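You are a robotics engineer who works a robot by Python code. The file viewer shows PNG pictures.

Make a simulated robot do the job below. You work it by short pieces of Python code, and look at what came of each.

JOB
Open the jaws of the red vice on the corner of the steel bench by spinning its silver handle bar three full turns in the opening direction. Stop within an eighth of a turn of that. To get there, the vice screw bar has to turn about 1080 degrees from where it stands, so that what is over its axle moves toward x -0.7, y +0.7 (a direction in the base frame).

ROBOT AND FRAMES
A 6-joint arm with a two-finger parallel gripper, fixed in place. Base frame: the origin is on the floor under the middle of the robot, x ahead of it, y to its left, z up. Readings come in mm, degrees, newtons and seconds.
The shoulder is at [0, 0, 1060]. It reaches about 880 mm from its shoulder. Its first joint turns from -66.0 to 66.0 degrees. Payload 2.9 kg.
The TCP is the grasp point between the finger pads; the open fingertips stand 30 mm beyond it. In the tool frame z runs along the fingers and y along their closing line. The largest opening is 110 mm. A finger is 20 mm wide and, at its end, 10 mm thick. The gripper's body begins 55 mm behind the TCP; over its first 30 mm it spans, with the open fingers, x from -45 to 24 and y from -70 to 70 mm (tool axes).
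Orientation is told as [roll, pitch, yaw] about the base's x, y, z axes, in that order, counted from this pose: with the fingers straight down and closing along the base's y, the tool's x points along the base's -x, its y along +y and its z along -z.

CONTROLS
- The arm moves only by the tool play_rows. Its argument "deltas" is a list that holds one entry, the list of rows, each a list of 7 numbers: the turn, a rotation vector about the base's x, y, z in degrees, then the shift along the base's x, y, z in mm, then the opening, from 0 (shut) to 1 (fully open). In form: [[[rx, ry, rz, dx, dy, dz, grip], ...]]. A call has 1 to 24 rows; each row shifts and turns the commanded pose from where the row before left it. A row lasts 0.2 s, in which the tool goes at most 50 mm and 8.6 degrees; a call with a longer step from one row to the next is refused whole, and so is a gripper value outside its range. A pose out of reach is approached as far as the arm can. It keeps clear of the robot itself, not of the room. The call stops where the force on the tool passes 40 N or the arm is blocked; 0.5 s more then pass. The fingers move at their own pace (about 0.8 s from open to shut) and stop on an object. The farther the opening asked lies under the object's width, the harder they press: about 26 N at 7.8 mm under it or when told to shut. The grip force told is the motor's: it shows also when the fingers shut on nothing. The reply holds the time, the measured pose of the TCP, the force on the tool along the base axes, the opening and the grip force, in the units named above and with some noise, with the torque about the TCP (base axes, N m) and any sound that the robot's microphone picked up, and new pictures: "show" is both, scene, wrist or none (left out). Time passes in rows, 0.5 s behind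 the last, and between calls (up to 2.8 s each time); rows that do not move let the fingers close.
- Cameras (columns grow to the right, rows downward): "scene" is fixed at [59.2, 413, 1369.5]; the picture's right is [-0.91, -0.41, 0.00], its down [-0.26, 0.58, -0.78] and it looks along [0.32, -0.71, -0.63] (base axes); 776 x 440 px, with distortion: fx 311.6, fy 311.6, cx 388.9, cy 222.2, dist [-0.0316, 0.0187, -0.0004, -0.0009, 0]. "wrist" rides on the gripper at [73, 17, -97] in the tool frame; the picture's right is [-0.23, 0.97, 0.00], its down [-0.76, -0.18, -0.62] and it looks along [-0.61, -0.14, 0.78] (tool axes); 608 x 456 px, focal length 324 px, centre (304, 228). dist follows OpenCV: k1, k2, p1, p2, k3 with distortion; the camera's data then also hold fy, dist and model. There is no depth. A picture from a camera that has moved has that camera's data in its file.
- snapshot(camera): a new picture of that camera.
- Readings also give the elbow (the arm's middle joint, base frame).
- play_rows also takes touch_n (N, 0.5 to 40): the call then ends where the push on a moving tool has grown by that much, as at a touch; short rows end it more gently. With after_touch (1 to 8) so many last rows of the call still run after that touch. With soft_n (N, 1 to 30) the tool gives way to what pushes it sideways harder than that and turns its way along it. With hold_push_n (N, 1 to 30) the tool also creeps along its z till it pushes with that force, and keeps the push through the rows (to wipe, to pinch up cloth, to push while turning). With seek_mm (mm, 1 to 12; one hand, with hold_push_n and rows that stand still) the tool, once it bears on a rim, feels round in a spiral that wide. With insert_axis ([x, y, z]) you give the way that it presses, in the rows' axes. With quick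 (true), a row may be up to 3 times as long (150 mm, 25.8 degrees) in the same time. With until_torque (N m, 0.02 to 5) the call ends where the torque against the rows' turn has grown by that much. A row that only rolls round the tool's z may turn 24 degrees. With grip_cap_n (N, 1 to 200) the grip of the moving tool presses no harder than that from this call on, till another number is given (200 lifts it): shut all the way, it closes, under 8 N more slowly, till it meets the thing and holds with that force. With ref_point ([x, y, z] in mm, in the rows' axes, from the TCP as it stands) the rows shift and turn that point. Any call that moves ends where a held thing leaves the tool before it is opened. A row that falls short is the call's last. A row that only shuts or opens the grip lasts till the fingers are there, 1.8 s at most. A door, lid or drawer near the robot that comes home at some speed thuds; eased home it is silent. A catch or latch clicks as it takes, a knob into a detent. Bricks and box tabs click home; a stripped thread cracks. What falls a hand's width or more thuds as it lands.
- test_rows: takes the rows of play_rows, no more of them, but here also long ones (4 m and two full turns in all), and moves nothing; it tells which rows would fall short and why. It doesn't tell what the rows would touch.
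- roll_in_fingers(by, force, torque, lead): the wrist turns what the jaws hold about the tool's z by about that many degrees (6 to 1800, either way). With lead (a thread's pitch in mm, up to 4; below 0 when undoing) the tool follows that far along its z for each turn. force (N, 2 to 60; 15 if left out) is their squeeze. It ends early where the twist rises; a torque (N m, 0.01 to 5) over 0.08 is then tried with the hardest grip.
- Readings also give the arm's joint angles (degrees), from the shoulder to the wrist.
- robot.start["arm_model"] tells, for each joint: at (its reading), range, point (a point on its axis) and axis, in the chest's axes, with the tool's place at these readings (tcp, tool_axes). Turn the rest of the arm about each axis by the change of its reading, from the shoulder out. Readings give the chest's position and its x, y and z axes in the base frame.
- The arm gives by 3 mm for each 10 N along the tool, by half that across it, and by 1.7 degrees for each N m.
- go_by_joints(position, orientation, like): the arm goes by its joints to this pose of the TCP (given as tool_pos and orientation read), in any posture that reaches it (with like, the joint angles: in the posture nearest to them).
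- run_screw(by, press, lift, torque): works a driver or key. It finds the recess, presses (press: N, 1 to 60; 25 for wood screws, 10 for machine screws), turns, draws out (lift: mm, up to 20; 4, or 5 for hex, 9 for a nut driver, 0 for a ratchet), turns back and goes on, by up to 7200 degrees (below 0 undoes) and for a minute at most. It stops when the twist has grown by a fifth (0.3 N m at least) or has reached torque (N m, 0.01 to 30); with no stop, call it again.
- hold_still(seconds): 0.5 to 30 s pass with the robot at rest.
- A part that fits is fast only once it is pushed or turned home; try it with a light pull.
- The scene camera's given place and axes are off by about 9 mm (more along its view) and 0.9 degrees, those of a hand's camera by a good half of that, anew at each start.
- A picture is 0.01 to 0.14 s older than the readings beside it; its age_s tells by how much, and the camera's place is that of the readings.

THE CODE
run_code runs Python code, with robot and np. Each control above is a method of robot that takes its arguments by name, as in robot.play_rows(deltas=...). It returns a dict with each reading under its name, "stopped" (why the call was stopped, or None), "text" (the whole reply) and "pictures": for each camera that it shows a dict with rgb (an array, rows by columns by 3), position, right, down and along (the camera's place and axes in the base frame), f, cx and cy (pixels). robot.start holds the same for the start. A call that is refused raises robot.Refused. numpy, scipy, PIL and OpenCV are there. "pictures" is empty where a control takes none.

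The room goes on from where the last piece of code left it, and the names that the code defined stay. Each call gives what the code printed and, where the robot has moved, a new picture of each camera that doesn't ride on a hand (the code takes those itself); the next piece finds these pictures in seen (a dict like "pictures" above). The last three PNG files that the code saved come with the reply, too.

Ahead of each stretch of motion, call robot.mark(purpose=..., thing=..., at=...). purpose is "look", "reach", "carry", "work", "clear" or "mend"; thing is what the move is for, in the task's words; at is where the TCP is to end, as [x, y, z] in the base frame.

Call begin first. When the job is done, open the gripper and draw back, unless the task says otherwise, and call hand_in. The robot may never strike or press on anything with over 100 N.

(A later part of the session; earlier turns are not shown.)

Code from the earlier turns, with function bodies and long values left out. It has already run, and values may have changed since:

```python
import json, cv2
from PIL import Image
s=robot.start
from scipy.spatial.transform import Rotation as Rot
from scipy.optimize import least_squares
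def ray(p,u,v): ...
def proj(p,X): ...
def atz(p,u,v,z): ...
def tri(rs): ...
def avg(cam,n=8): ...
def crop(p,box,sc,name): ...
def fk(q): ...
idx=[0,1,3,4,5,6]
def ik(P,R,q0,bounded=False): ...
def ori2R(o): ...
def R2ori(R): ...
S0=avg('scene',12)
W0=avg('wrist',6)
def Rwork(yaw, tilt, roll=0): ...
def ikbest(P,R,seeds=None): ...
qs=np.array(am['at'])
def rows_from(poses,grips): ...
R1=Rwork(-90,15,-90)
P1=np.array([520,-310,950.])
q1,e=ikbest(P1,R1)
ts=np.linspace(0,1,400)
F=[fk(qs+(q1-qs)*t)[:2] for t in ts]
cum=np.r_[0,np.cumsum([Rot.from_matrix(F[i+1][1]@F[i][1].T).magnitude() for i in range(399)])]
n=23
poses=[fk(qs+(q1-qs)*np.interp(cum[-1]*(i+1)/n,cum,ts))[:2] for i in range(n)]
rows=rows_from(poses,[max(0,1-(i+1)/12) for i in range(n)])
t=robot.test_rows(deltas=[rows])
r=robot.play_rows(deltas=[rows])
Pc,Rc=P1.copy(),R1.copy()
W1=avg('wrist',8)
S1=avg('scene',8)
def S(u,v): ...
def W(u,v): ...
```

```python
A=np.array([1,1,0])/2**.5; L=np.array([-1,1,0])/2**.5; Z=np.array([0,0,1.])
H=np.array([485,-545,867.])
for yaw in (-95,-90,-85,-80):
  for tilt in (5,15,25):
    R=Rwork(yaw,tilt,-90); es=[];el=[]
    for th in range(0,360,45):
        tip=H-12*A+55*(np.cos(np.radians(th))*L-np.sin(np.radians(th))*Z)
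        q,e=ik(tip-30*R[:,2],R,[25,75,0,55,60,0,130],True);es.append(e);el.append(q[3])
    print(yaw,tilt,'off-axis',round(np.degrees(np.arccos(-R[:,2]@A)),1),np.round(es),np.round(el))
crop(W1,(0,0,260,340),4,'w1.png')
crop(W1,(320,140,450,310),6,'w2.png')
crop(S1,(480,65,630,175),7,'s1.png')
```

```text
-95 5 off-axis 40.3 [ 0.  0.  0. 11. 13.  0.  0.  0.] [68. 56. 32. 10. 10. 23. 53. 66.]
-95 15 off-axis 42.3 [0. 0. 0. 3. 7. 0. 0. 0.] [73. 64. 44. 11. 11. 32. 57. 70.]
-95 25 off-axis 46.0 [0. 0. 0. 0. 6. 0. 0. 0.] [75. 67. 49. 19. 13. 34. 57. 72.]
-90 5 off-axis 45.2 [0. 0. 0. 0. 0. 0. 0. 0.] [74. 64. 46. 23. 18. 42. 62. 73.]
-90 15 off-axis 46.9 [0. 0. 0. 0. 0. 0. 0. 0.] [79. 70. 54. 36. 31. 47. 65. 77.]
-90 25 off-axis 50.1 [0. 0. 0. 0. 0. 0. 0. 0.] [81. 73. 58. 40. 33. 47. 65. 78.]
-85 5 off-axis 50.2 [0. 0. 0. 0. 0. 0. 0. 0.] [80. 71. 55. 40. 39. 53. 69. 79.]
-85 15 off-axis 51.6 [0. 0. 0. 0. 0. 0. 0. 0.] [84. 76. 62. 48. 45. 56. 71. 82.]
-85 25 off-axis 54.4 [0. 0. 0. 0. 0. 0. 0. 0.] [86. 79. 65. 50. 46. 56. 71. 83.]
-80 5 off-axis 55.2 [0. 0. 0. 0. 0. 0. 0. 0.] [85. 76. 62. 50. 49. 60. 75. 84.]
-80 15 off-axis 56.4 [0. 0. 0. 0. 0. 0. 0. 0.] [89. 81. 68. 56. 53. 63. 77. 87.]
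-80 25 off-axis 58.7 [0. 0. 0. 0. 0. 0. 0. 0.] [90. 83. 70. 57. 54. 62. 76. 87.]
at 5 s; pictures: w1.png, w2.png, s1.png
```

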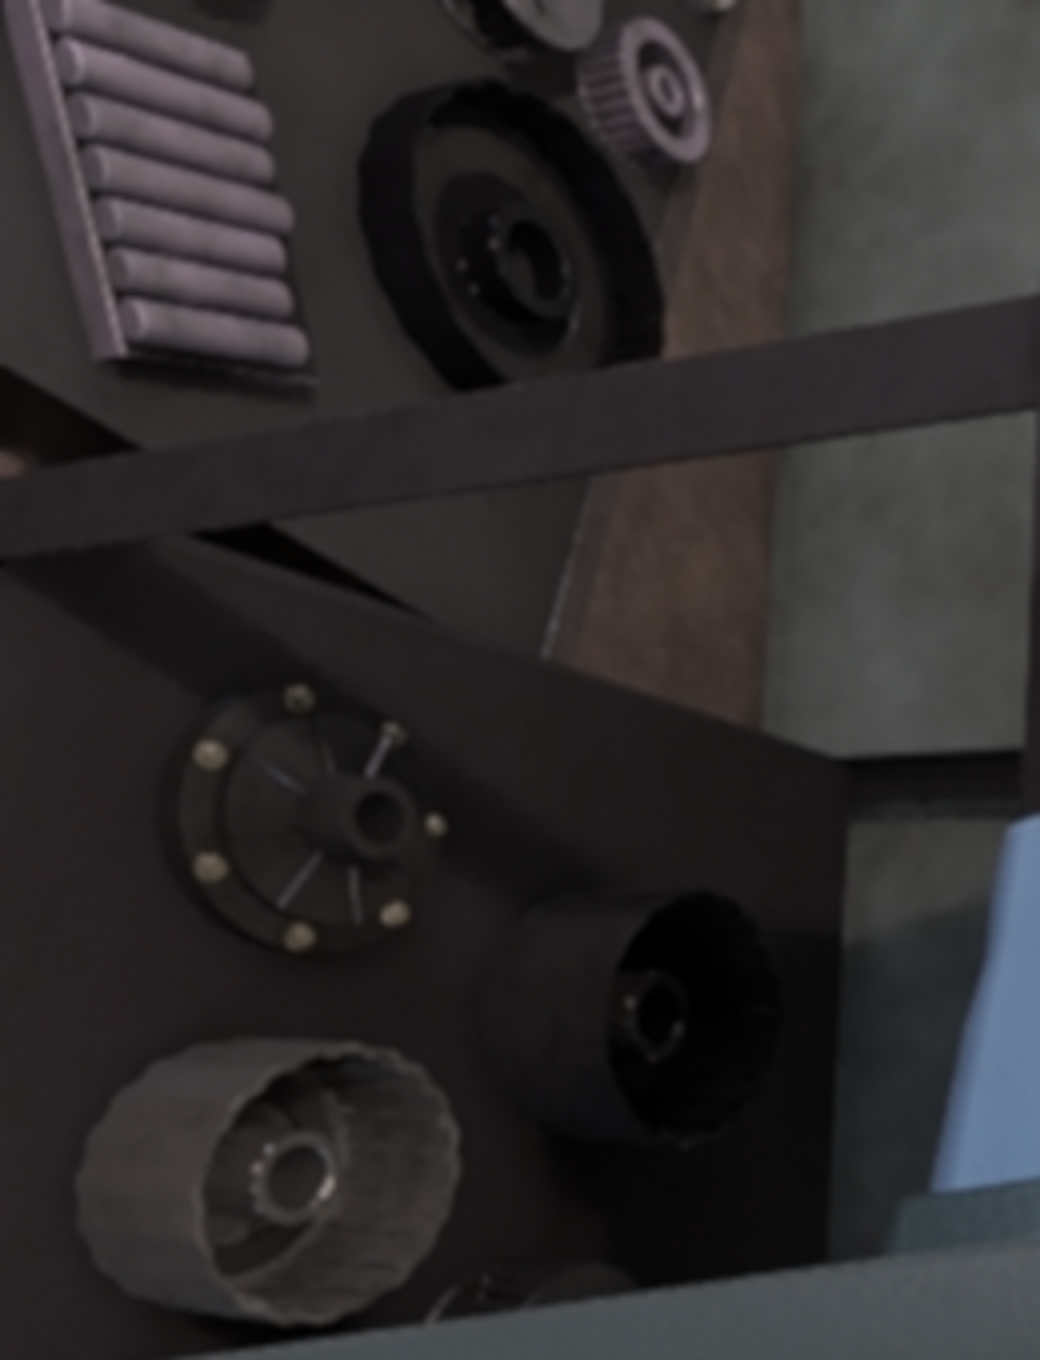

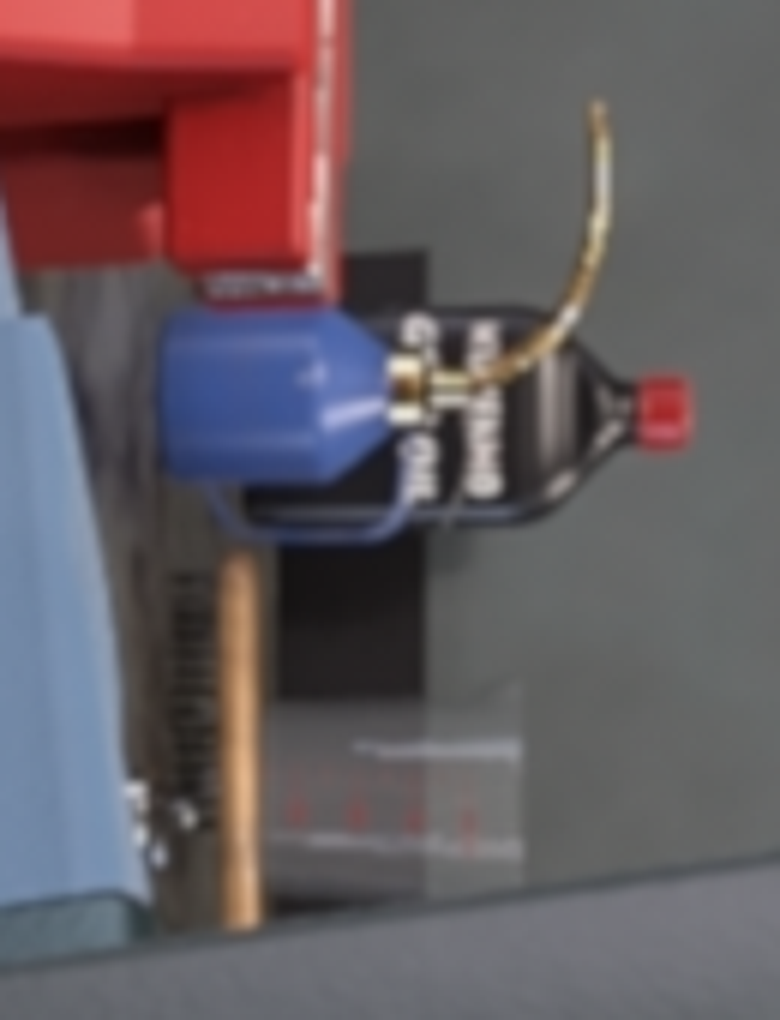

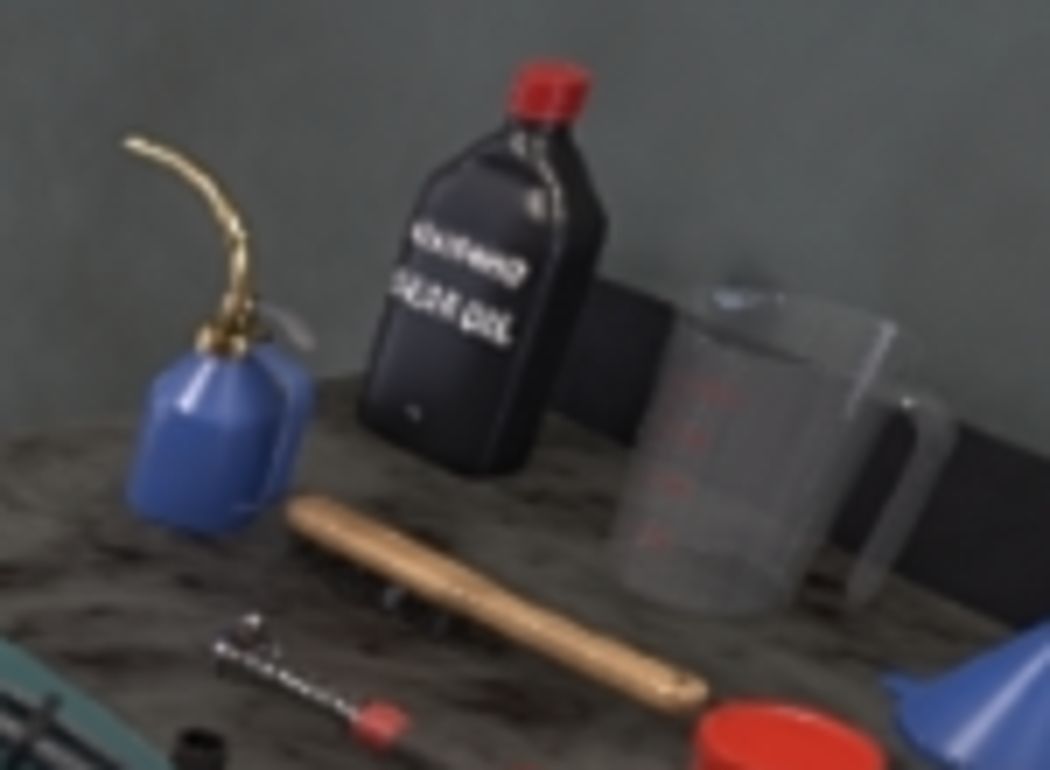

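```python
def C(box,sc): return lambda u,v:(box[0]+u/sc,box[1]+v/sc)
sA=C((260,90),4); sB=C((365,110),14); sC=C((260,80),6); sD=C((480,65),7); sE=C((310,130),14)
w0=C((0,0),4); w1a=C((0,0),4); w1b=C((320,140),6); w1c=C((250,25),7)
cams={'S':S0,'W0':W0,'W1':W1}
obs={
'd1':{'S':sA(463,761),'W0':w0(527,463)},'d2':{'S':sA(321,742),'W0':w0(701,657)},'d3':{'S':sA(378,626),'W0':w0(478,748)},
'd4':{'S':sA(339,583),'W0':w0(474,848)},'d5':{'S':sA(386,497),'W0':w0(291,921)},'d6':{'S':sA(489,483),'W0':w0(92,806)},
'b1':{'S':sA(657,690),'W0':w0(86,217),'W1':w1a(210,753)},'b2':{'S':sA(686,724),'W0':w0(86,106),'W1':w1a(210,867)},
'fl':{'S':sA(719,661),'W1':w1a(380,816)},'gear':{'S':sA(658,394),'W1':w1a(666,90)},'drum':{'S':sA(655,484),'W1':w1a(535,268)},
'cap':{'S':sD(551,93),'W1':w1b(665,413)},'spout':{'S':sD(124,143),'W1':w1b(597,100)},'neck':{'S':sD(224,338),'W1':w1b(405,388)},
'hub':{'S':sB(256,518),'W1':w1c(262,574)},'far':{'S':sB(182,388),'W1':w1c(304,125)},
'jft':{'S':sB(372,102),'W1':w1c(848,265)},'jnt':{'S':sB(594,312),'W1':w1c(840,1105)},'jnb':{'S':sB(592,392),'W1':w1c(688,1108)},
'knee_n':{'S':sB(415,478),'W1':w1c(468,860)},'knee_f':{'S':sB(315,370),'W1':w1c(484,418)},
}
known=[('S',sC(254,950),np.array([385.3,12.4+60,972]),1.0),('S',sC(443,740),np.array([385.3,12.4-60,972]),1.0),('S',sE(500,285),np.array([519.6,-309.4,950.8])+28*R1[:,2],1.5)]
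def corr(p,x):
    B=np.c_[p['right'],p['down'],p['along']]
    B2=B@Rot.from_rotvec(np.radians(x[:3])).as_matrix()
    q=dict(p);q['position']=p['position']+B@x[3:];q['right'],q['down'],q['along']=B2.T
    return q
def bundle(extra=None):
    names=list(obs)
    X0=[]
    for n_ in names:
        rs=[ray(cams[c],uv[0]+(5 if c=='S' else 0),uv[1]) for c,uv in obs[n_].items()]
        X0.append(tri(rs)[0])
    def f(x):
        cs={c:corr(p,x[:6] if c=='S' else x[6:12]) for c,p in cams.items()}
        X=dict(zip(names,x[12:].reshape(-1,3)))
        res=[x[:3]/.55,x[3:6]/np.array([4,4,7]),x[6:9]/.3,x[9:12]/np.array([2.5,2.5,4])]
        for n_ in names:
            for c,uv in obs[n_].items(): res.append((proj(cs[c],X[n_])[0]-uv)/.6)
        for c,uv,P,sg in known: res.append((proj(cs[c],P)[0]-uv)/sg)
        res.append([(X['jft'][2]-X['jnt'][2])/1,(X['far'][2]-X['hub'][2])/2])
        for d in('d1','d3','d4','d5'): res.append([(X[d][2]-50)/30])
        if extra: res+=extra(cs,X)
        return np.concatenate(res)
    r=least_squares(f,np.r_[np.zeros(12),np.ravel(X0)],loss='soft_l1',x_scale='jac')
    cov=np.linalg.inv(r.jac.T@r.jac);sd=np.sqrt(np.diag(cov))
    print('cost',r.cost,len(r.fun),r.x[:12],sd[:12])
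    X=dict(zip(names,r.x[12:].reshape(-1,3)))
    for i,n_ in enumerate(names): print(n_,X[n_],sd[12+3*i:15+3*i],'rel a,l,z',np.array([A,L,Z])@(X[n_]-X['hub']))
    return r.x,X
xb,X=bundle()
```

```text
cost 9.973676096788326 112 [ 0.01  1.05  0.75 -1.4  -0.2  -1.59 -0.03  0.94 -0.24  1.08 -0.04  2.89] [0.14 0.18 0.33 2.82 2.5  5.92 0.23 0.2  0.25 2.21 2.27 3.98]
d1 [ 554.79 -576.11   64.18] [ 5.76 12.61 20.29] rel a,l,z [  22.44  -73.75 -805.06]
d2 [ 717.31 -486.99  124.57] [10.86 14.17 24.59] rel a,l,z [ 200.38 -125.65 -744.67]
d3 [ 782.08 -759.57   67.32] [14.34 23.28 29.36] rel a,l,z [  53.43 -364.2  -801.92]
d4 [ 888.98 -834.24   57.46] [16.26 23.59 27.15] rel a,l,z [  76.22 -492.59 -811.79]
d5 [  937.41 -1081.17    43.72] [18.72 31.81 29.47] rel a,l,z [ -64.14 -701.44 -825.52]
d6 [  703.95 -1002.04   195.84] [20.54 52.9  45.86] rel a,l,z [-173.26 -480.4  -673.4 ]
b1 [ 326.57 -684.49  192.8 ] [ 2.16  8.54 12.29] rel a,l,z [-215.57   10.98 -676.44]
b2 [ 275.74 -641.53  192.33] [ 2.67  7.76 11.92] rel a,l,z [-221.14   77.31 -676.91]
fl [ 258.12 -713.56  243.3 ] [ 3.54  8.91 11.76] rel a,l,z [-284.53   38.83 -625.94]
gear [  552.71 -1398.37   164.26] [ 3.6  31.93 22.6 ] rel a,l,z [-560.46 -653.71 -704.98]
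drum [  473.69 -1139.28   169.87] [ 2.44 21.8  19.15] rel a,l,z [-433.13 -414.63 -699.37]
cap [  -51.93 -1074.84  1038.02] [ 7.63 12.31  4.27] rel a,l,z [-759.23    2.61  168.78]
spout [ 170.99 -997.78 1003.74] [ 5.65 10.68  3.62] rel a,l,z [-547.11 -100.53  134.49]
neck [  87.1  -912.72  926.6 ] [5.78 9.75 4.13] rel a,l,z [-546.29   18.94   57.35]
hub [ 486.77 -539.83  869.24] [2.41 5.4  2.88] rel a,l,z [0. 0. 0.]
far [ 533.67 -599.78  870.11] [2.51 6.64 2.97] rel a,l,z [ -9.23 -75.55   0.87]
jft [ 492.93 -633.7   945.83] [2.94 6.43 2.54] rel a,l,z [-62.03 -70.73  76.59]
jnt [ 394.13 -533.67  945.65] [2.85 4.78 2.56] rel a,l,z [-61.16  69.86  76.41]
jnb [ 393.94 -535.52  921.09] [2.86 4.83 2.67] rel a,l,z [-62.6   68.69  51.85]
knee_n [ 440.53 -535.97  892.44] [2.62 5.05 2.73] rel a,l,z [-29.97  35.43  23.19]
knee_f [ 490.38 -588.04  893.01] [2.62 6.09 2.79] rel a,l,z [-31.54 -36.65  23.76]
at 5 s; pictures: none, as the robot has not moved
```

```python
def Rcr(yaw,tilt):
    z=Rwork(yaw,tilt)[:,2]; x=A-z*(z@A); x/=np.linalg.norm(x)
    return np.c_[x,np.cross(z,x),z]
def rad(th): 
    t=np.radians(th); return np.cos(t)*L-np.sin(t)*Z
def crank(Hb,R,th,r=48,depth=None):
    d=10+3*np.sin(np.radians(th+20)) if depth is None else depth
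    z=R[:,2]; tip=Hb+r*rad(th)+z*d/(-z@A)
    return tip-30*z
Hb=X['hub']-10*A
for yaw in (-94,-92,-90,-88):
  for tilt in (5,10,15,20):
    R=Rcr(yaw,tilt); Q=[];E=[]
    for th in range(0,360,30):
        q,e=ik(crank(Hb,R,th),R,[25,75,0,55,60,0,130],True);Q.append(q);E.append(e)
    Q=np.array(Q)
    print(yaw,tilt,round(np.degrees(np.arccos(-R[:,2]@A)),1),round(max(E),1),Q.min(0)[idx].round(),Q.max(0)[idx].round())
crop(W0,(120,165,210,255),10,'w1.png');crop(W0,(405,110,495,200),10,'w2.png')
```

```text
-94 5 41.3 9.7 [ 27.  77.  10.  62. -15. 101.] [ 30. 105.  66.  72.  -3. 136.]
-94 10 42.0 6.0 [ 27.  74.  10.  61. -13.  96.] [ 30. 101.  68.  68.   1. 129.]
-94 15 43.2 3.2 [28. 71. 11. 60. -9. 90.] [ 30.  99.  70.  64.   6. 122.]
-94 20 44.8 2.0 [29. 69. 12. 57. -6. 84.] [ 31.  97.  71.  59.  12. 115.]
-92 5 43.2 4.5 [ 27.  76.   9.  61. -18. 103.] [ 30. 103.  68.  71.  -5. 137.]
-92 10 43.9 0.8 [ 28.  73.  10.  60. -15.  96.] [ 30. 101.  71.  67.   0. 130.]
-92 15 45.1 0.0 [ 28.  70.  22.  58. -12.  96.] [ 31.  95.  72.  62.   3. 123.]
-92 20 46.6 0.0 [29. 68. 25. 55. -8. 91.] [ 31.  91.  74.  58.   7. 116.]
-90 5 45.2 0.0 [ 28.  75.  15.  60. -20. 107.] [ 31. 101.  71.  70.  -8. 139.]
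-90 10 45.9 0.0 [ 28.  72.  26.  58. -17. 105.] [ 31.  94.  73.  66.  -5. 132.]
-90 15 46.9 0.0 [ 29.  69.  31.  56. -14. 100.] [ 31.  91.  75.  61.  -1. 124.]
-90 20 48.4 0.0 [ 30.  67.  33.  53. -11.  95.] [ 32.  88.  76.  56.   3. 118.]
-88 5 47.2 0.0 [ 28.  74.  27.  59. -23. 113.] [ 31.  96.  73.  69. -12. 140.]
-88 10 47.8 0.0 [ 29.  71.  33.  56. -20. 108.] [ 31.  91.  75.  64.  -9. 133.]
-88 15 48.8 0.0 [ 29.  68.  37.  54. -17. 103.] [ 32.  88.  77.  60.  -4. 126.]
-88 20 50.1 0.0 [ 30.  66.  39.  51. -13.  98.] [ 32.  86.  78.  55.   0. 119.]
at 5 s; pictures: w1.png, w2.png
```

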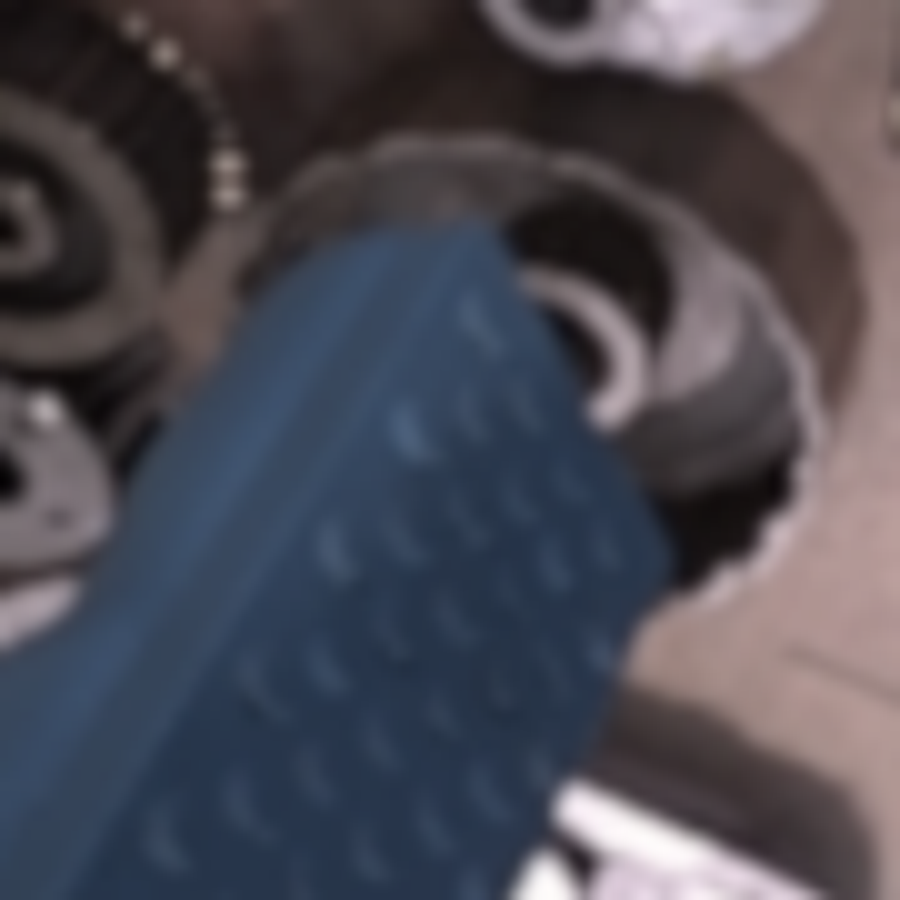

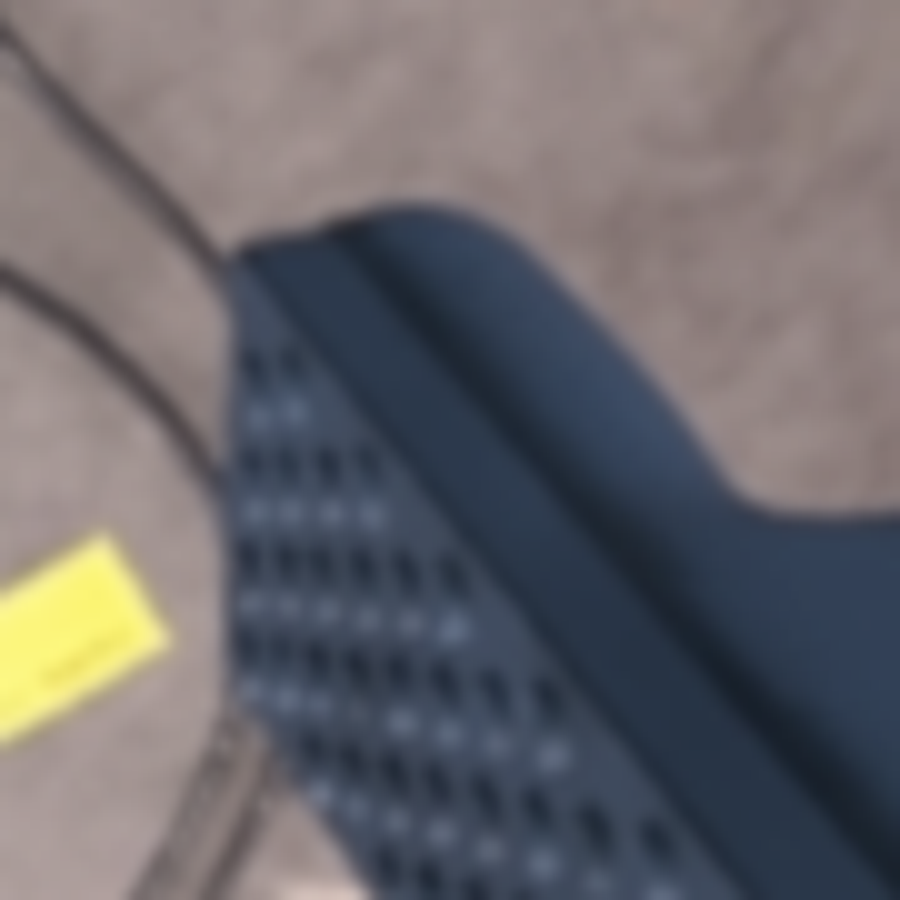

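```python
RW=Rcr(-90,12)
P2=crank(Hb,RW,-32)+50*A
def line(P,R,n):
    rv=Rot.from_matrix(R@Rc.T).as_rotvec(); out=[]
    for i in range(1,n+1):
        u=i/n; u=.5*u+.5*(3*u*u-2*u**3)
        out.append((Pc+(P-Pc)*u,Rot.from_rotvec(rv*u).as_matrix()@Rc))
    return out
rows=rows_from(line(P2,RW,7),[0]*7); print(P2,np.array(rows))
robot.mark(purpose='reach',thing='silver handle bar of the red vice',at=[float(x) for x in P2])
r2=robot.play_rows(deltas=[rows]); print(r2['text'])
Pc,Rc=P2.copy(),RW.copy()
W2=avg('wrist',8)
crop(W2,(0,0,608,456),2,'w1.png')
print(proj(corr(W2,xb[6:12]),[X[k] for k in('hub','far','jft','jnt','jnb','knee_n','knee_f')]))
```

```text
[ 486.27 -466.67  898.1 ] [[ -0.3    1.13   0.27  -3.34 -15.53  -5.14   0.  ]
 [ -0.43   1.63   0.39  -4.82 -22.38  -7.41   0.  ]
 [ -0.51   1.93   0.46  -5.7  -26.49  -8.78   0.  ]
 [ -0.53   2.03   0.49  -6.   -27.86  -9.23   0.  ]
 [ -0.51   1.93   0.46  -5.7  -26.49  -8.78   0.  ]
 [ -0.43   1.63   0.39  -4.82 -22.38  -7.41   0.  ]
 [ -0.3    1.13   0.27  -3.34 -15.53  -5.14   0.  ]]
t: 7.0
tool_pos: [487.4, -467.0, 898.7]
orientation: [78.0, -11.2, -177.6]
contact_force: [0.1, 1.1, 0.0]
moment: [0.0, -0.01, -0.04]
finger_gap: 0.0
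gripper_force: 20.4
joint angles: [23.3, 73.1, 0.0, 68.5, 66.0, -10.1, 125.4]
elbow: [327.2, -142.8, 1138.1]
joints allow a turn about the tool's z of: [40.0, -290.0]
chest position: [-0.2, -0.0, 1059.0]
chest axes: [[1.0, 0.0, 0.0], [0.0, 1.0, 0.0], [0.0, 0.0, 1.0]]
[[269.99 136.54]
 [292.39  22.76]
 [406.5   83.67]
 [386.55 277.79]
 [350.53 271.27]
 [310.09 212.53]
 [325.2  103.93]]
at 7 s; pictures: scene, w1.png
```

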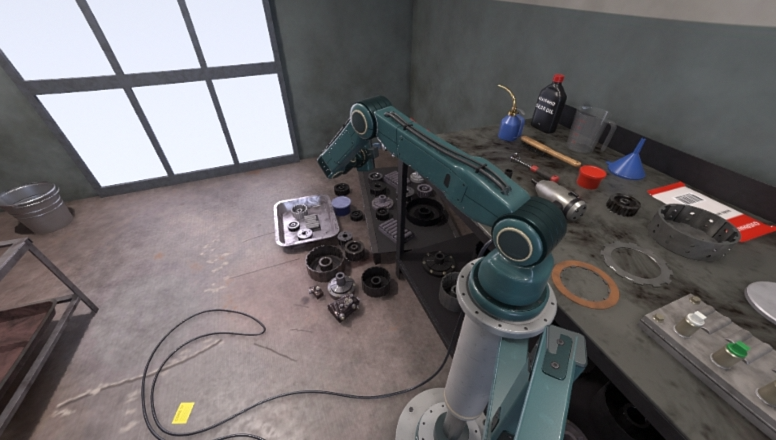

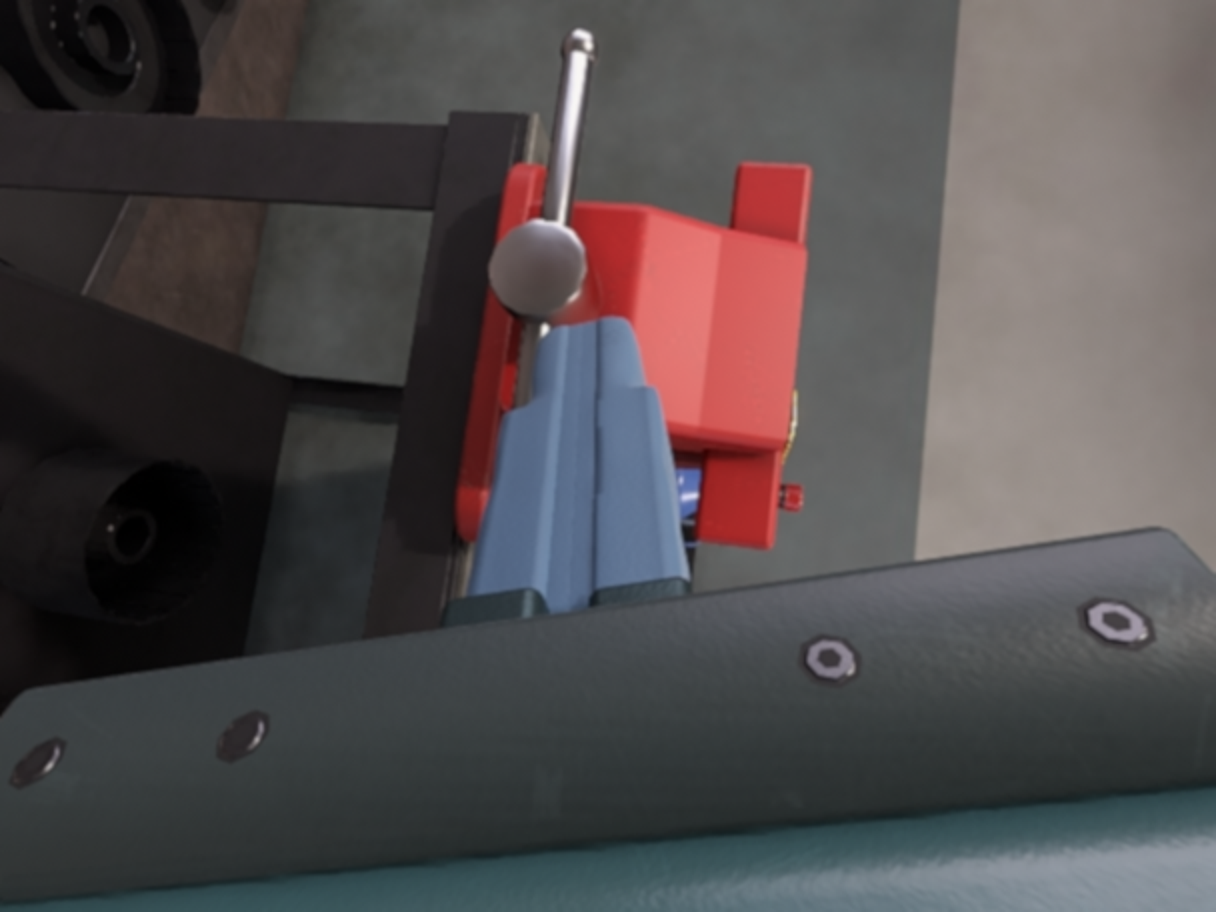

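```python
crop(W2,(215,5,415,175),6,'w1.png');crop(W2,(280,170,420,290),7,'w2.png')
```

```text
at 7 s; pictures: w1.png, w2.png
```

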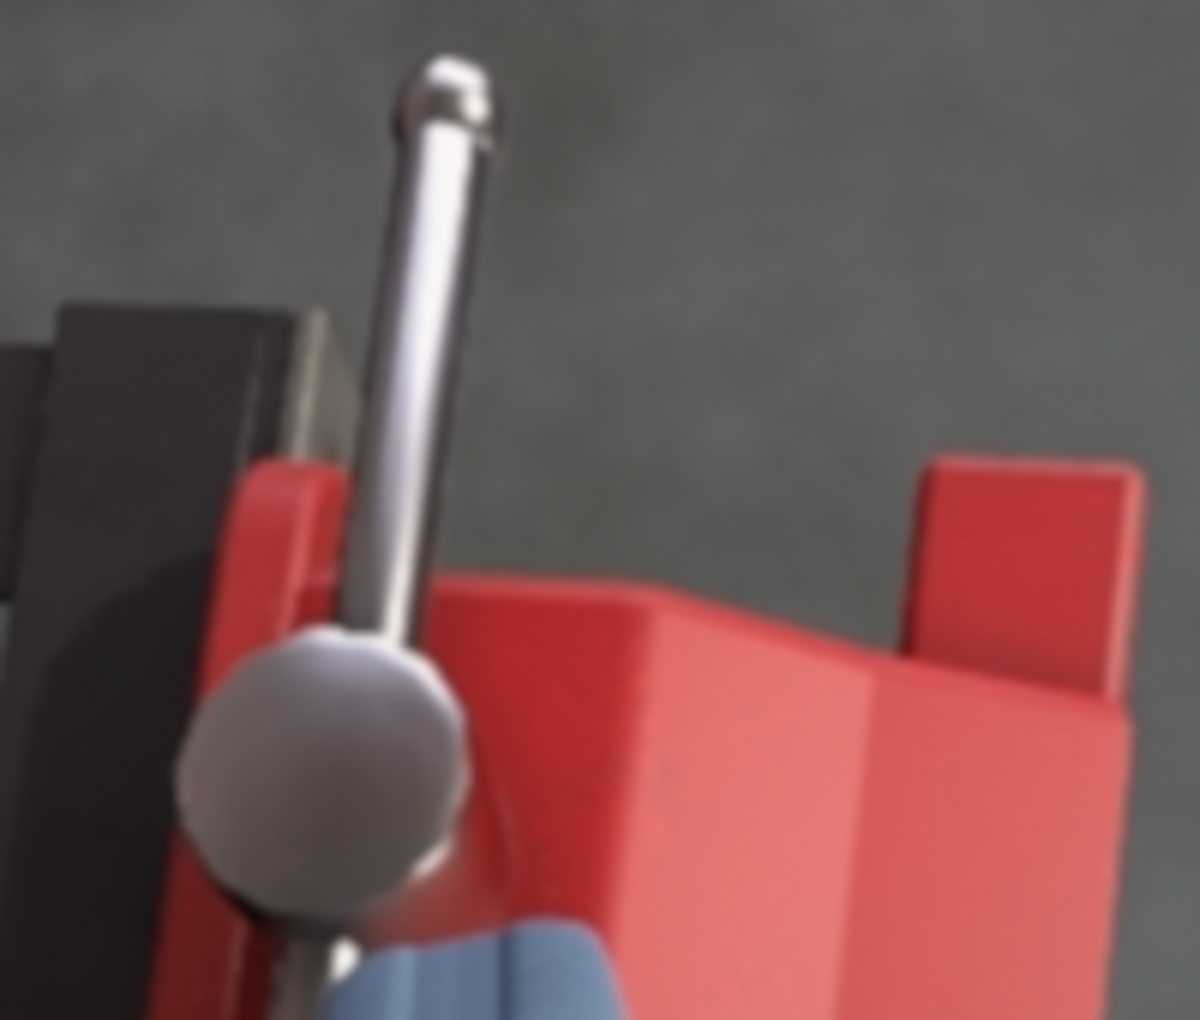

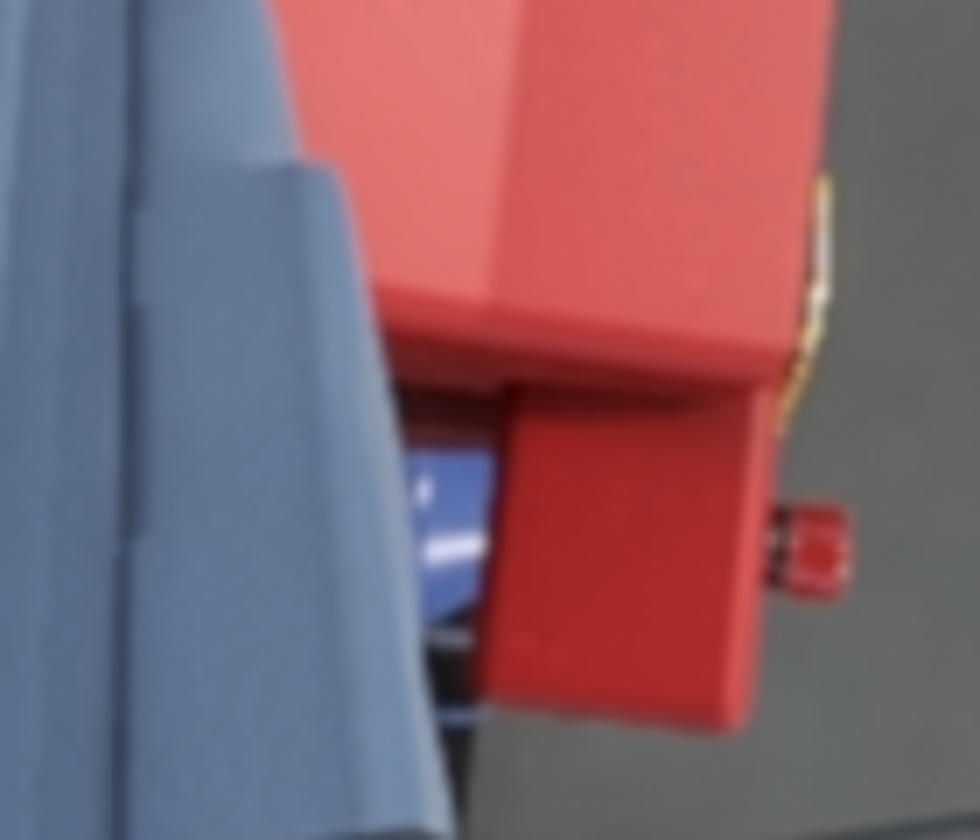

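```python
w2a=C((215,5),6); w2b=C((280,170),7); wf=C((0,0),2)
cams['W2']=W2
obs['hub']['W2']=w2a(321,772); obs['far']['W2']=w2a(449,113); obs['jft']['W2']=w2a(1138,467); obs['knee_f']['W2']=w2a(658,590)
obs['jnt']['W2']=w2b(736,725); obs['jnb']['W2']=w2b(478,703); obs['cap']['W2']=w2b(817,553); obs['spout']['W2']=w2b(823,175)
obs['jfb']={'W1':w1c(697,291),'W2':w2a(928,460)}
obs['apron']={'W1':w1c(78,307),'W2':w2a(60,303)}
obs['k2f']={'W1':w1c(654,450),'W2':w2a(873,672)}
obs['k2n']={'W1':w1c(645,860),'W2':w2b(488,300)}
obs['drum']['W2']=wf(110,35)
obs['cup']={'W1':w1a(657,1015),'W2':wf(131,535)}
obs['shelf']={'W1':w1a(848,760),'W2':wf(292,377)}
R00=ori2R(s['orientation']);P00=np.array(s['tool_pos'])
def toolpose(p):
    B=np.c_[p['right'],p['down'],p['along']]; B0=np.c_[W0['right'],W0['down'],W0['along']]
    return B@B0.T
# nominal camera in tool frame
def camtool():
    out=[]
    for p,rr in((W0,s),(W1,r),(W2,r2)):
        R=ori2R(rr['orientation']);P=np.array(rr['tool_pos'])
        out.append(np.r_[R.T@(p['position']-P),R.T@p['right'],R.T@p['down'],R.T@p['along']])
    return np.array(out)
ct=camtool();print(np.round(ct,4).tolist());ct=ct.mean(0)
WT=dict(W0);WT.update(position=np.array([73,17,-97.]),right=ct[3:6],down=ct[6:9],along=ct[9:12])
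cams['WT']=WT
known=known[:3]+[('WT',(168.0,186.8),np.array([10,-55.1,30]),1.5),('WT',(187.5,221),np.array([-10,-55.1,30]),1.5),('WT',(428.2,135.3),np.array([10,55.1,30]),1.5),('WT',(427.8,178),np.array([-10,55.1,30]),1.5),('WT',w2a(503,932),np.array([10,0,30]),1.5)]
for k in known[3:]: print(k[1],proj(WT,k[2]))
xb,X=bundle()
for k in known[3:]: print(k[1],proj(corr(WT,xb[6:12]),k[2]))
```

```text
[[72.4718, 16.2265, -98.0, -0.229, 0.9734, 0.0017, -0.7614, -0.178, -0.6233, -0.6064, -0.1441, 0.782], [73.4822, 17.8226, -97.5839, -0.2279, 0.9737, 0.0014, -0.7626, -0.1775, -0.6221, -0.6055, -0.1428, 0.7829], [71.4974, 17.5544, -96.8047, -0.225, 0.9744, -0.0002, -0.7605, -0.1758, -0.6251, -0.609, -0.1405, 0.7806]]
(168.0, 186.8) [[181.82 187.61]]
(187.5, 221) [[200.3  221.51]]
(428.2, 135.3) [[430.35 134.97]]
(427.8, 178) [[429.92 176.99]]
(298.8333333333333, 160.33333333333334) [[299.11 162.76]]
cost 24.953344536315157 164 [-0.09  1.2   0.85 -1.76 -0.75 -6.73  0.18  0.84 -0.25  1.12 -0.35  6.06] [0.11 0.12 0.16 2.44 2.35 4.63 0.09 0.06 0.14 0.43 0.46 0.84]
d1 [ 552.71 -579.58   57.15] [ 5.18 11.85 19.01] rel a,l,z [  24.39  -70.77 -809.06]
d2 [ 715.37 -489.09  119.39] [10.64 14.06 24.56] rel a,l,z [ 203.39 -121.81 -746.82]
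d3 [ 778.04 -759.66   65.31] [13.46 22.45 28.42] rel a,l,z [  56.38 -357.45 -800.9 ]
d4 [ 883.14 -831.99   57.95] [15.67 23.45 27.28] rel a,l,z [  79.55 -482.91 -808.26]
d5 [  931.58 -1079.18    43.09] [18.11 31.67 29.53] rel a,l,z [ -60.99 -691.95 -823.11]
d6 [  707.61 -1020.91   177.36] [20.55 52.58 45.39] rel a,l,z [-178.15 -492.38 -688.85]
b1 [ 324.19 -694.16  179.38] [1.61 5.82 8.65] rel a,l,z [-218.22    9.78 -686.83]
b2 [ 272.77 -650.35  179.5 ] [1.94 5.2  8.42] rel a,l,z [-223.6    77.13 -686.71]
fl [ 254.74 -723.91  230.26] [3.05 6.26 8.58] rel a,l,z [-288.37   37.86 -635.95]
gear [  555.69 -1436.79   136.69] [ 2.28 22.56 15.36] rel a,l,z [-579.64 -679.03 -729.52]
drum [  475.54 -1180.31   137.72] [ 2.17 18.72 16.68] rel a,l,z [-454.96 -440.99 -728.49]
cap [  -59.37 -1090.36  1035.95] [4.31 5.55 1.49] rel a,l,z [-769.6     0.85  169.74]
spout [  166.11 -1011.72  1000.9 ] [3.14 5.16 1.22] rel a,l,z [-554.55 -102.98  134.69]
neck [  81.56 -925.63  923.13] [3.59 5.48 1.81] rel a,l,z [-553.46   17.68   56.92]
hub [ 485.42 -546.78  866.21] [1.21 2.92 1.07] rel a,l,z [0. 0. 0.]
far [ 531.78 -608.07  866.37] [0.81 5.56 1.46] rel a,l,z [-10.56 -76.13   0.16]
jft [ 491.6  -640.64  943.78] [0.95 2.96 0.53] rel a,l,z [-62.   -70.74  77.57]
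jnt [ 392.09 -541.11  943.63] [1.65 1.69 0.53] rel a,l,z [-61.98  70.    77.42]
jnb [ 391.99 -540.18  918.59] [1.6  1.71 0.6 ] rel a,l,z [-61.4   70.73  52.38]
knee_n [ 439.01 -541.25  890.14] [1.58 3.27 1.27] rel a,l,z [-28.91  36.72  23.93]
knee_f [ 489.42 -592.23  891.38] [1.2  3.62 0.78] rel a,l,z [-29.31 -34.98  25.18]
jfb [ 491.19 -641.94  918.31] [1.38 5.18 0.6 ] rel a,l,z [-63.21 -71.37  52.1 ]
apron [ 490.62 -722.66  769.81] [ 31.54 162.25  71.65] rel a,l,z [-120.69 -128.05  -96.4 ]
k2f [ 477.61 -603.9   915.05] [1.58 4.42 0.59] rel a,l,z [-45.91 -34.87  48.84]
k2n [ 429.99 -555.75  915.09] [2.43 3.51 0.6 ] rel a,l,z [-45.54  32.84  48.88]
cup [  -8.33 -815.66  225.65] [14.75 12.4  18.63] rel a,l,z [-539.26  159.   -640.56]
shelf [  -41.55 -1237.19   167.83] [33.38 49.82 42.59] rel a,l,z [-860.82 -115.57 -698.38]
(168.0, 186.8) [[168.74 186.87]]
(187.5, 221) [[188.57 222.47]]
(428.2, 135.3) [[428.37 133.57]]
(427.8, 178) [[427.51 177.43]]
(298.8333333333333, 160.33333333333334) [[291.73 161.62]]
at 7 s; pictures: none, as the robot has not moved
```

```python
known[-1]=('WT',w2a(457,941),np.array([10,0,30]),1.5)
del obs['apron']
xb,X=bundle()
print(W2['position']-RW@np.array([73,17,-97.]),P2, W1['position']-R1@np.array([73,17,-97.]),P1)
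cS=corr(S0,xb[:6])
def onplane(p,uv,P0,n=A):
    o,d=ray(p,*uv); return o+d*((P0-o)@n)/(d@n)
B3=np.array([A,L,Z])
# near ball: on the level of the hub
nb=onplane(cS,sB(405,634),X['hub'],Z); print('near ball',B3@(nb-X['hub']))
print('jaw bottom',B3@(onplane(cS,sB(418,608),X['knee_n'],L)-X['hub']))
print('base front',B3@(onplane(cS,sB(600,665),X['hub']-28*Z,Z)-X['hub']))
print('bench edge',B3@(onplane(cS,sB(760,745),X['hub']-42*Z,Z)-X['hub']))
c2=corr(W2,xb[6:12])
for uv in (w2a(176,775),w2a(468,772),w2a(325,627),w2a(315,918)): print('hub rim',B3@(onplane(c2,uv,X['hub'])-X['hub']))
for uv in (w2a(352,500),w2a(440,500),w2a(393,113),w2a(505,113),wf(449,590),wf(466,590),wf(517,370)): print('bar',B3@(onplane(c2,uv,X['hub']-10*A)-X['hub']))
```

```text
cost 20.282276431490036 160 [-0.09  1.21  0.86 -1.74 -0.8  -7.24  0.17  0.83 -0.24  1.33 -0.51  6.04] [0.11 0.12 0.16 2.42 2.36 4.66 0.09 0.06 0.14 0.35 0.43 0.82]
d1 [ 552.63 -579.52   57.08] [ 5.18 11.86 19.03] rel a,l,z [  24.56  -70.45 -809.24]
d2 [ 715.36 -489.1   119.25] [10.66 14.09 24.61] rel a,l,z [ 203.56 -121.59 -747.07]
d3 [ 777.95 -759.66   65.29] [13.46 22.46 28.42] rel a,l,z [  56.5  -357.16 -801.03]
d4 [ 883.07 -832.07   57.88] [15.67 23.46 27.28] rel a,l,z [  79.63 -482.69 -808.44]
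d5 [  931.39 -1079.16    43.19] [18.1  31.66 29.52] rel a,l,z [ -60.92 -691.58 -823.13]
d6 [  707.12 -1020.08   178.07] [20.53 52.57 45.37] rel a,l,z [-177.73 -491.22 -688.25]
b1 [ 324.09 -694.62  178.69] [1.61 5.82 8.67] rel a,l,z [-218.43    9.76 -687.63]
b2 [ 272.63 -650.74  178.81] [1.94 5.21 8.45] rel a,l,z [-223.79   77.17 -687.51]
fl [ 254.63 -724.3   229.81] [3.05 6.28 8.6 ] rel a,l,z [-288.53   37.89 -636.51]
gear [  555.69 -1437.55   136.3 ] [ 2.27 22.53 15.35] rel a,l,z [-579.99 -679.34 -730.02]
drum [  475.58 -1181.1    137.17] [ 2.18 18.68 16.65] rel a,l,z [-455.3  -441.36 -729.15]
cap [  -59.71 -1090.75  1036.02] [4.32 5.54 1.5 ] rel a,l,z [-769.93    1.04  169.7 ]
spout [  165.91 -1012.08  1001.  ] [3.14 5.16 1.22] rel a,l,z [-554.77 -102.87  134.68]
neck [  81.31 -925.98  923.16] [3.6  5.48 1.82] rel a,l,z [-553.71   17.83   56.84]
hub [ 485.45 -547.07  866.32] [1.21 2.93 1.05] rel a,l,z [0. 0. 0.]
far [ 531.86 -608.33  866.51] [0.8  5.51 1.43] rel a,l,z [-10.5  -76.14   0.19]
jft [ 491.65 -640.79  943.95] [0.94 2.95 0.53] rel a,l,z [-61.89 -70.66  77.63]
jnt [ 392.1  -541.3   943.79] [1.65 1.69 0.53] rel a,l,z [-61.93  70.09  77.47]
jnb [ 391.97 -540.39  918.73] [1.59 1.7  0.59] rel a,l,z [-61.38  70.81  52.41]
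knee_n [ 439.   -541.48  890.25] [1.58 3.28 1.28] rel a,l,z [-28.89  36.79  23.93]
knee_f [ 489.46 -592.49  891.53] [1.19 3.64 0.77] rel a,l,z [-29.28 -34.96  25.21]
jfb [ 491.27 -642.01  918.48] [1.37 5.17 0.6 ] rel a,l,z [-63.01 -71.25  52.16]
k2f [ 477.67 -604.06  915.22] [1.57 4.41 0.58] rel a,l,z [-45.8 -34.8  48.9]
k2n [ 430.01 -555.97  915.24] [2.48 3.58 0.6 ] rel a,l,z [-45.49  32.9   48.92]
cup [  -8.43 -815.86  225.36] [14.8  12.43 18.7 ] rel a,l,z [-539.3   159.16 -640.95]
shelf [  -42.07 -1238.07   167.07] [33.42 49.88 42.65] rel a,l,z [-861.63 -115.6  -699.25]
[ 485.97 -467.31  899.49] [ 486.27 -466.67  898.1 ] [ 520.   -308.99  951.77] [ 520. -310.  950.]
near ball [-11.05  73.04   0.  ]
jaw bottom [-30.22  36.79 -13.48]
base front [-73.08  57.83 -28.  ]
bench edge [-104.93   89.22  -42.  ]
hub rim [  0.     1.13 -14.18]
hub rim [-0.   -1.03 14.12]
hub rim [ -0.   -14.42  -1.65]
hub rim [ 0.   14.06  1.48]
bar [-10.   -32.91  -4.1 ]
bar [-10.   -33.3    5.03]
bar [-10.   -75.45  -5.72]
bar [-10.   -75.55   6.15]
bar [-10.    93.55 -15.42]
bar [-10.    92.83 -10.36]
bar [-10.    27.62  -4.78]
at 7 s; pictures: none, as the robot has not moved
```

```python
Hb0=X['hub']-10.5*A; print(Hb0)
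def crank2(R,th,adv=0.0,Hb=None):
    Hb=Hb0 if Hb is None else Hb
    d=9.5+2.5*np.sin(np.radians(th+10))
    z=R[:,2]; tip=Hb+adv*A+6*L+48*rad(th)+z*d/(-z@A)
    return tip-30*z
def boxd(Pt,lo,hi): return np.linalg.norm(np.maximum(np.maximum(np.array(lo)-Pt,Pt-np.array(hi)),0),axis=-1)
def barang(P,R,th,Hb):
    rr=np.linspace(14,75,62)[:,None]
    for b in np.arange(th+50,th-30,-.25):
        Pt=(Hb+rr*rad(b)-P)@R
        if boxd(Pt,[-8,-9,-20],[8,9,28]).min()<6.5: return b
gl,gz=np.meshgrid(np.linspace(-37,37,38),np.linspace(-20,76,49))
ga=np.interp(gz,[-20,24.5,49,77],[-18.5,-18.5,-35,-45])
face=Hb0+ga.ravel()[:,None]*A+gl.ravel()[:,None]*L+gz.ravel()[:,None]*Z
for yaw in(-90,-89,-88):
    R=Rcr(yaw,12);print(yaw,[round(ik(crank2(R,th),R,[25,75,0,55,60,0,130],True)[0][3]) for th in range(120,220,15)])
RW=Rcr(-89,12)
for th in range(-30,330,30):
    P=crank2(RW,th); b=barang(P,RW,th,Hb0)
    bar=Hb0+np.linspace(-75,75,151)[:,None]*rad(b)
    hub=np.array([Hb0+10.5*A+14.3*rad(t) for t in range(0,360,10)])
    print(th,b,'body-bar',round(boxd((bar-P)@RW,[-45,-70,-85],[24,70,-55]).min()-6,1),'body-hub',round(boxd((hub-P)@RW,[-45,-70,-85],[24,70,-55]).min(),1),'finger-hub',round(boxd((hub-P)@RW,[-12,-17,-55],[12,17,30]).min(),1),'tip-vice',round(boxd((face-P)@RW,[-10,-11,-55],[10,11,30]).min(),1))
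poses=line(crank2(RW,-35),RW,4)+[(crank2(RW,th),RW) for th in range(-20,340,20)]
print(robot.test_rows(deltas=[rows_from(poses,[0]*len(poses))])['text'])
```

```text
[ 478.02 -554.49  866.32]
-90 [39, 34, 31, 30, 32, 36, 41]
-89 [41, 37, 34, 33, 35, 39, 44]
-88 [43, 39, 37, 36, 38, 41, 46]
-30 -8.0 body-bar 50.3 body-hub 93.6 finger-hub 23.1 tip-vice 7.3
0 24.25 body-bar 60.7 body-hub 91.2 finger-hub 22.0 tip-vice 8.4
30 52.5 body-bar 71.4 body-hub 79.5 finger-hub 17.9 tip-vice 2.0
60 79.75 body-bar 72.1 body-hub 62.4 finger-hub 18.2 tip-vice 12.0
90 111.5 body-bar 36.4 body-hub 44.0 finger-hub 16.5 tip-vice 18.1
120 139.5 body-bar 7.3 body-hub 29.3 finger-hub 3.5 tip-vice 12.0
150 168.5 body-bar 8.4 body-hub 22.1 finger-hub 0.0 tip-vice 3.4
180 213.5 body-bar 9.7 body-hub 24.5 finger-hub 0.0 tip-vice 4.9
210 245.5 body-bar 43.3 body-hub 35.7 finger-hub 1.8 tip-vice 3.3
240 277.75 body-bar 41.9 body-hub 52.8 finger-hub 13.7 tip-vice 7.0
270 304.5 body-bar 40.1 body-hub 71.2 finger-hub 14.9 tip-vice 10.6
300 327.0 body-bar 44.8 body-hub 86.0 finger-hub 16.7 tip-vice 6.5
every row is in reach
at 7 s; pictures: scene
```

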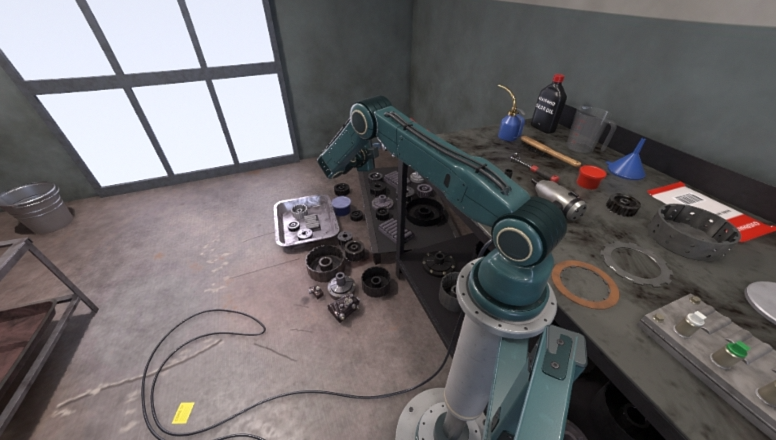

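```python
def crank2(R,th,adv=0.0,Hb=None):
    Hb=Hb0 if Hb is None else Hb
    t=np.radians(th); d=8+3*np.sin(t)
    z=R[:,2]; tip=Hb+adv*A+(1+53*np.cos(t))*L-55*np.sin(t)*Z+z*d/(-z@A)
    return tip-30*z
for yaw in(-90,-89,-88):
    R=Rcr(yaw,12);print(yaw,[round(ik(crank2(R,th),R,[25,75,0,55,60,0,130],True)[0][3]) for th in range(120,220,15)])
RW=Rcr(-89,12)
for th in range(-30,330,20):
    P=crank2(RW,th); b=barang(P,RW,th,Hb0)
    bar=Hb0+np.linspace(-75,75,151)[:,None]*rad(b)
    hub=np.array([Hb0+10.5*A+14.3*rad(t) for t in range(0,360,10)])
    print(th,b,'body-bar',round(boxd((bar-P)@RW,[-45,-70,-85],[24,70,-55]).min()-6,1),'body-hub',round(boxd((hub-P)@RW,[-45,-70,-85],[24,70,-55]).min(),1),'finger-hub',round(boxd((hub-P)@RW,[-12,-17,-55],[12,17,30]).min(),1),'tip-vice',round(boxd((face-P)@RW,[-10,-11,-55],[10,11,30]).min(),1))
poses=line(crank2(RW,-35),RW,4)+[(crank2(RW,th),RW) for th in range(-20,340,20)]
print(robot.test_rows(deltas=[rows_from(poses,[0]*len(poses))])['text'])
```

```text
-90 [33, 26, 19, 16, 21, 29, 36]
-89 [36, 30, 25, 24, 27, 32, 39]
-88 [38, 33, 29, 28, 31, 35, 41]
-30 -13.25 body-bar 53.2 body-hub 97.0 finger-hub 24.7 tip-vice 10.7
-10 11.5 body-bar 58.8 body-hub 96.4 finger-hub 25.0 tip-vice 11.3
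10 34.5 body-bar 67.2 body-hub 90.6 finger-hub 20.3 tip-vice 9.8
30 54.75 body-bar 74.6 body-hub 80.7 finger-hub 18.8 tip-vice 3.7
50 72.5 body-bar 78.8 body-hub 68.2 finger-hub 21.1 tip-vice 12.5
70 94.5 body-bar 59.0 body-hub 54.2 finger-hub 23.7 tip-vice 21.6
90 113.75 body-bar 34.4 body-hub 40.5 finger-hub 21.8 tip-vice 24.8
110 131.25 body-bar 8.9 body-hub 28.7 finger-hub 13.5 tip-vice 21.6
130 148.25 body-bar 8.4 body-hub 20.2 finger-hub 4.9 tip-vice 12.5
150 166.25 body-bar 9.2 body-hub 16.1 finger-hub 5.2 tip-vice 10.2
170 193.0 body-bar 10.2 body-hub 16.8 finger-hub 5.8 tip-vice 11.2
190 217.25 body-bar 11.6 body-hub 22.4 finger-hub 3.1 tip-vice 11.2
210 237.5 body-bar 36.1 body-hub 32.0 finger-hub 8.4 tip-vice 6.9
230 255.5 body-bar 54.2 body-hub 44.5 finger-hub 18.5 tip-vice 8.7
250 277.25 body-bar 47.9 body-hub 58.5 finger-hub 23.1 tip-vice 14.5
270 295.75 body-bar 46.8 body-hub 72.2 finger-hub 22.0 tip-vice 16.5
290 312.75 body-bar 48.3 body-hub 84.0 finger-hub 20.2 tip-vice 14.5
310 329.25 body-bar 50.7 body-hub 92.6 finger-hub 21.1 tip-vice 8.9
every row is in reach
at 7 s; pictures: scene
```

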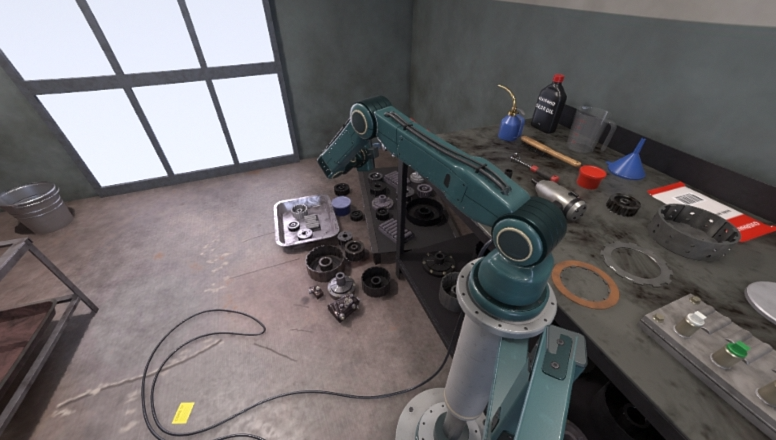

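```python
P3=crank2(RW,-34)
robot.mark(purpose='reach',thing='silver handle bar of the red vice',at=[float(x) for x in P3])
r3=robot.play_rows(deltas=[rows_from(line(P3,RW,5),[0]*5)]); print(r3['text'])
Pc,Rc=P3.copy(),RW.copy()
W3=avg('wrist',6)
def overlay(Wp,b,adv,name):
    c=corr(Wp,xb[6:12]); im=np.array(Image.fromarray(Wp['rgb']).crop((130,0,480,300)).resize((1050,900),Image.BICUBIC))
    Hh=Hb0+adv*A
    pts=[Hh+10.5*A+14.3*rad(t) for t in range(0,360,20)]+[Hh+k*rad(b) for k in(-75,-60,-45,-30,30,45,60,75)]+[X[k]+adv*A for k in('jft','jnt','jnb','jfb','knee_f','knee_n')]
    for u,v in proj(c,pts): cv2.circle(im,(int(round((u-130)*3)),int(round(v*3))),3,(0,255,0),-1)
    Image.fromarray(im).save(name)
overlay(W3,0,0,'w1.png')
```

```text
t: 8.5
tool_pos: [447.0, -501.3, 902.9]
orientation: [77.8, -10.8, -176.6]
contact_force: [-0.7, -0.6, 0.2]
moment: [0.01, 0.01, 0.0]
finger_gap: 0.0
gripper_force: 20.3
joint angles: [28.9, 69.7, 0.0, 76.4, 62.4, -16.8, 127.6]
elbow: [306.4, -168.9, 1159.6]
joints allow a turn about the tool's z of: [40.0, -300.0]
chest position: [-0.2, -0.0, 1059.0]
chest axes: [[1.0, 0.0, 0.0], [0.0, 1.0, 0.0], [0.0, 0.0, 1.0]]
at 8 s; pictures: scene, w1.png
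```

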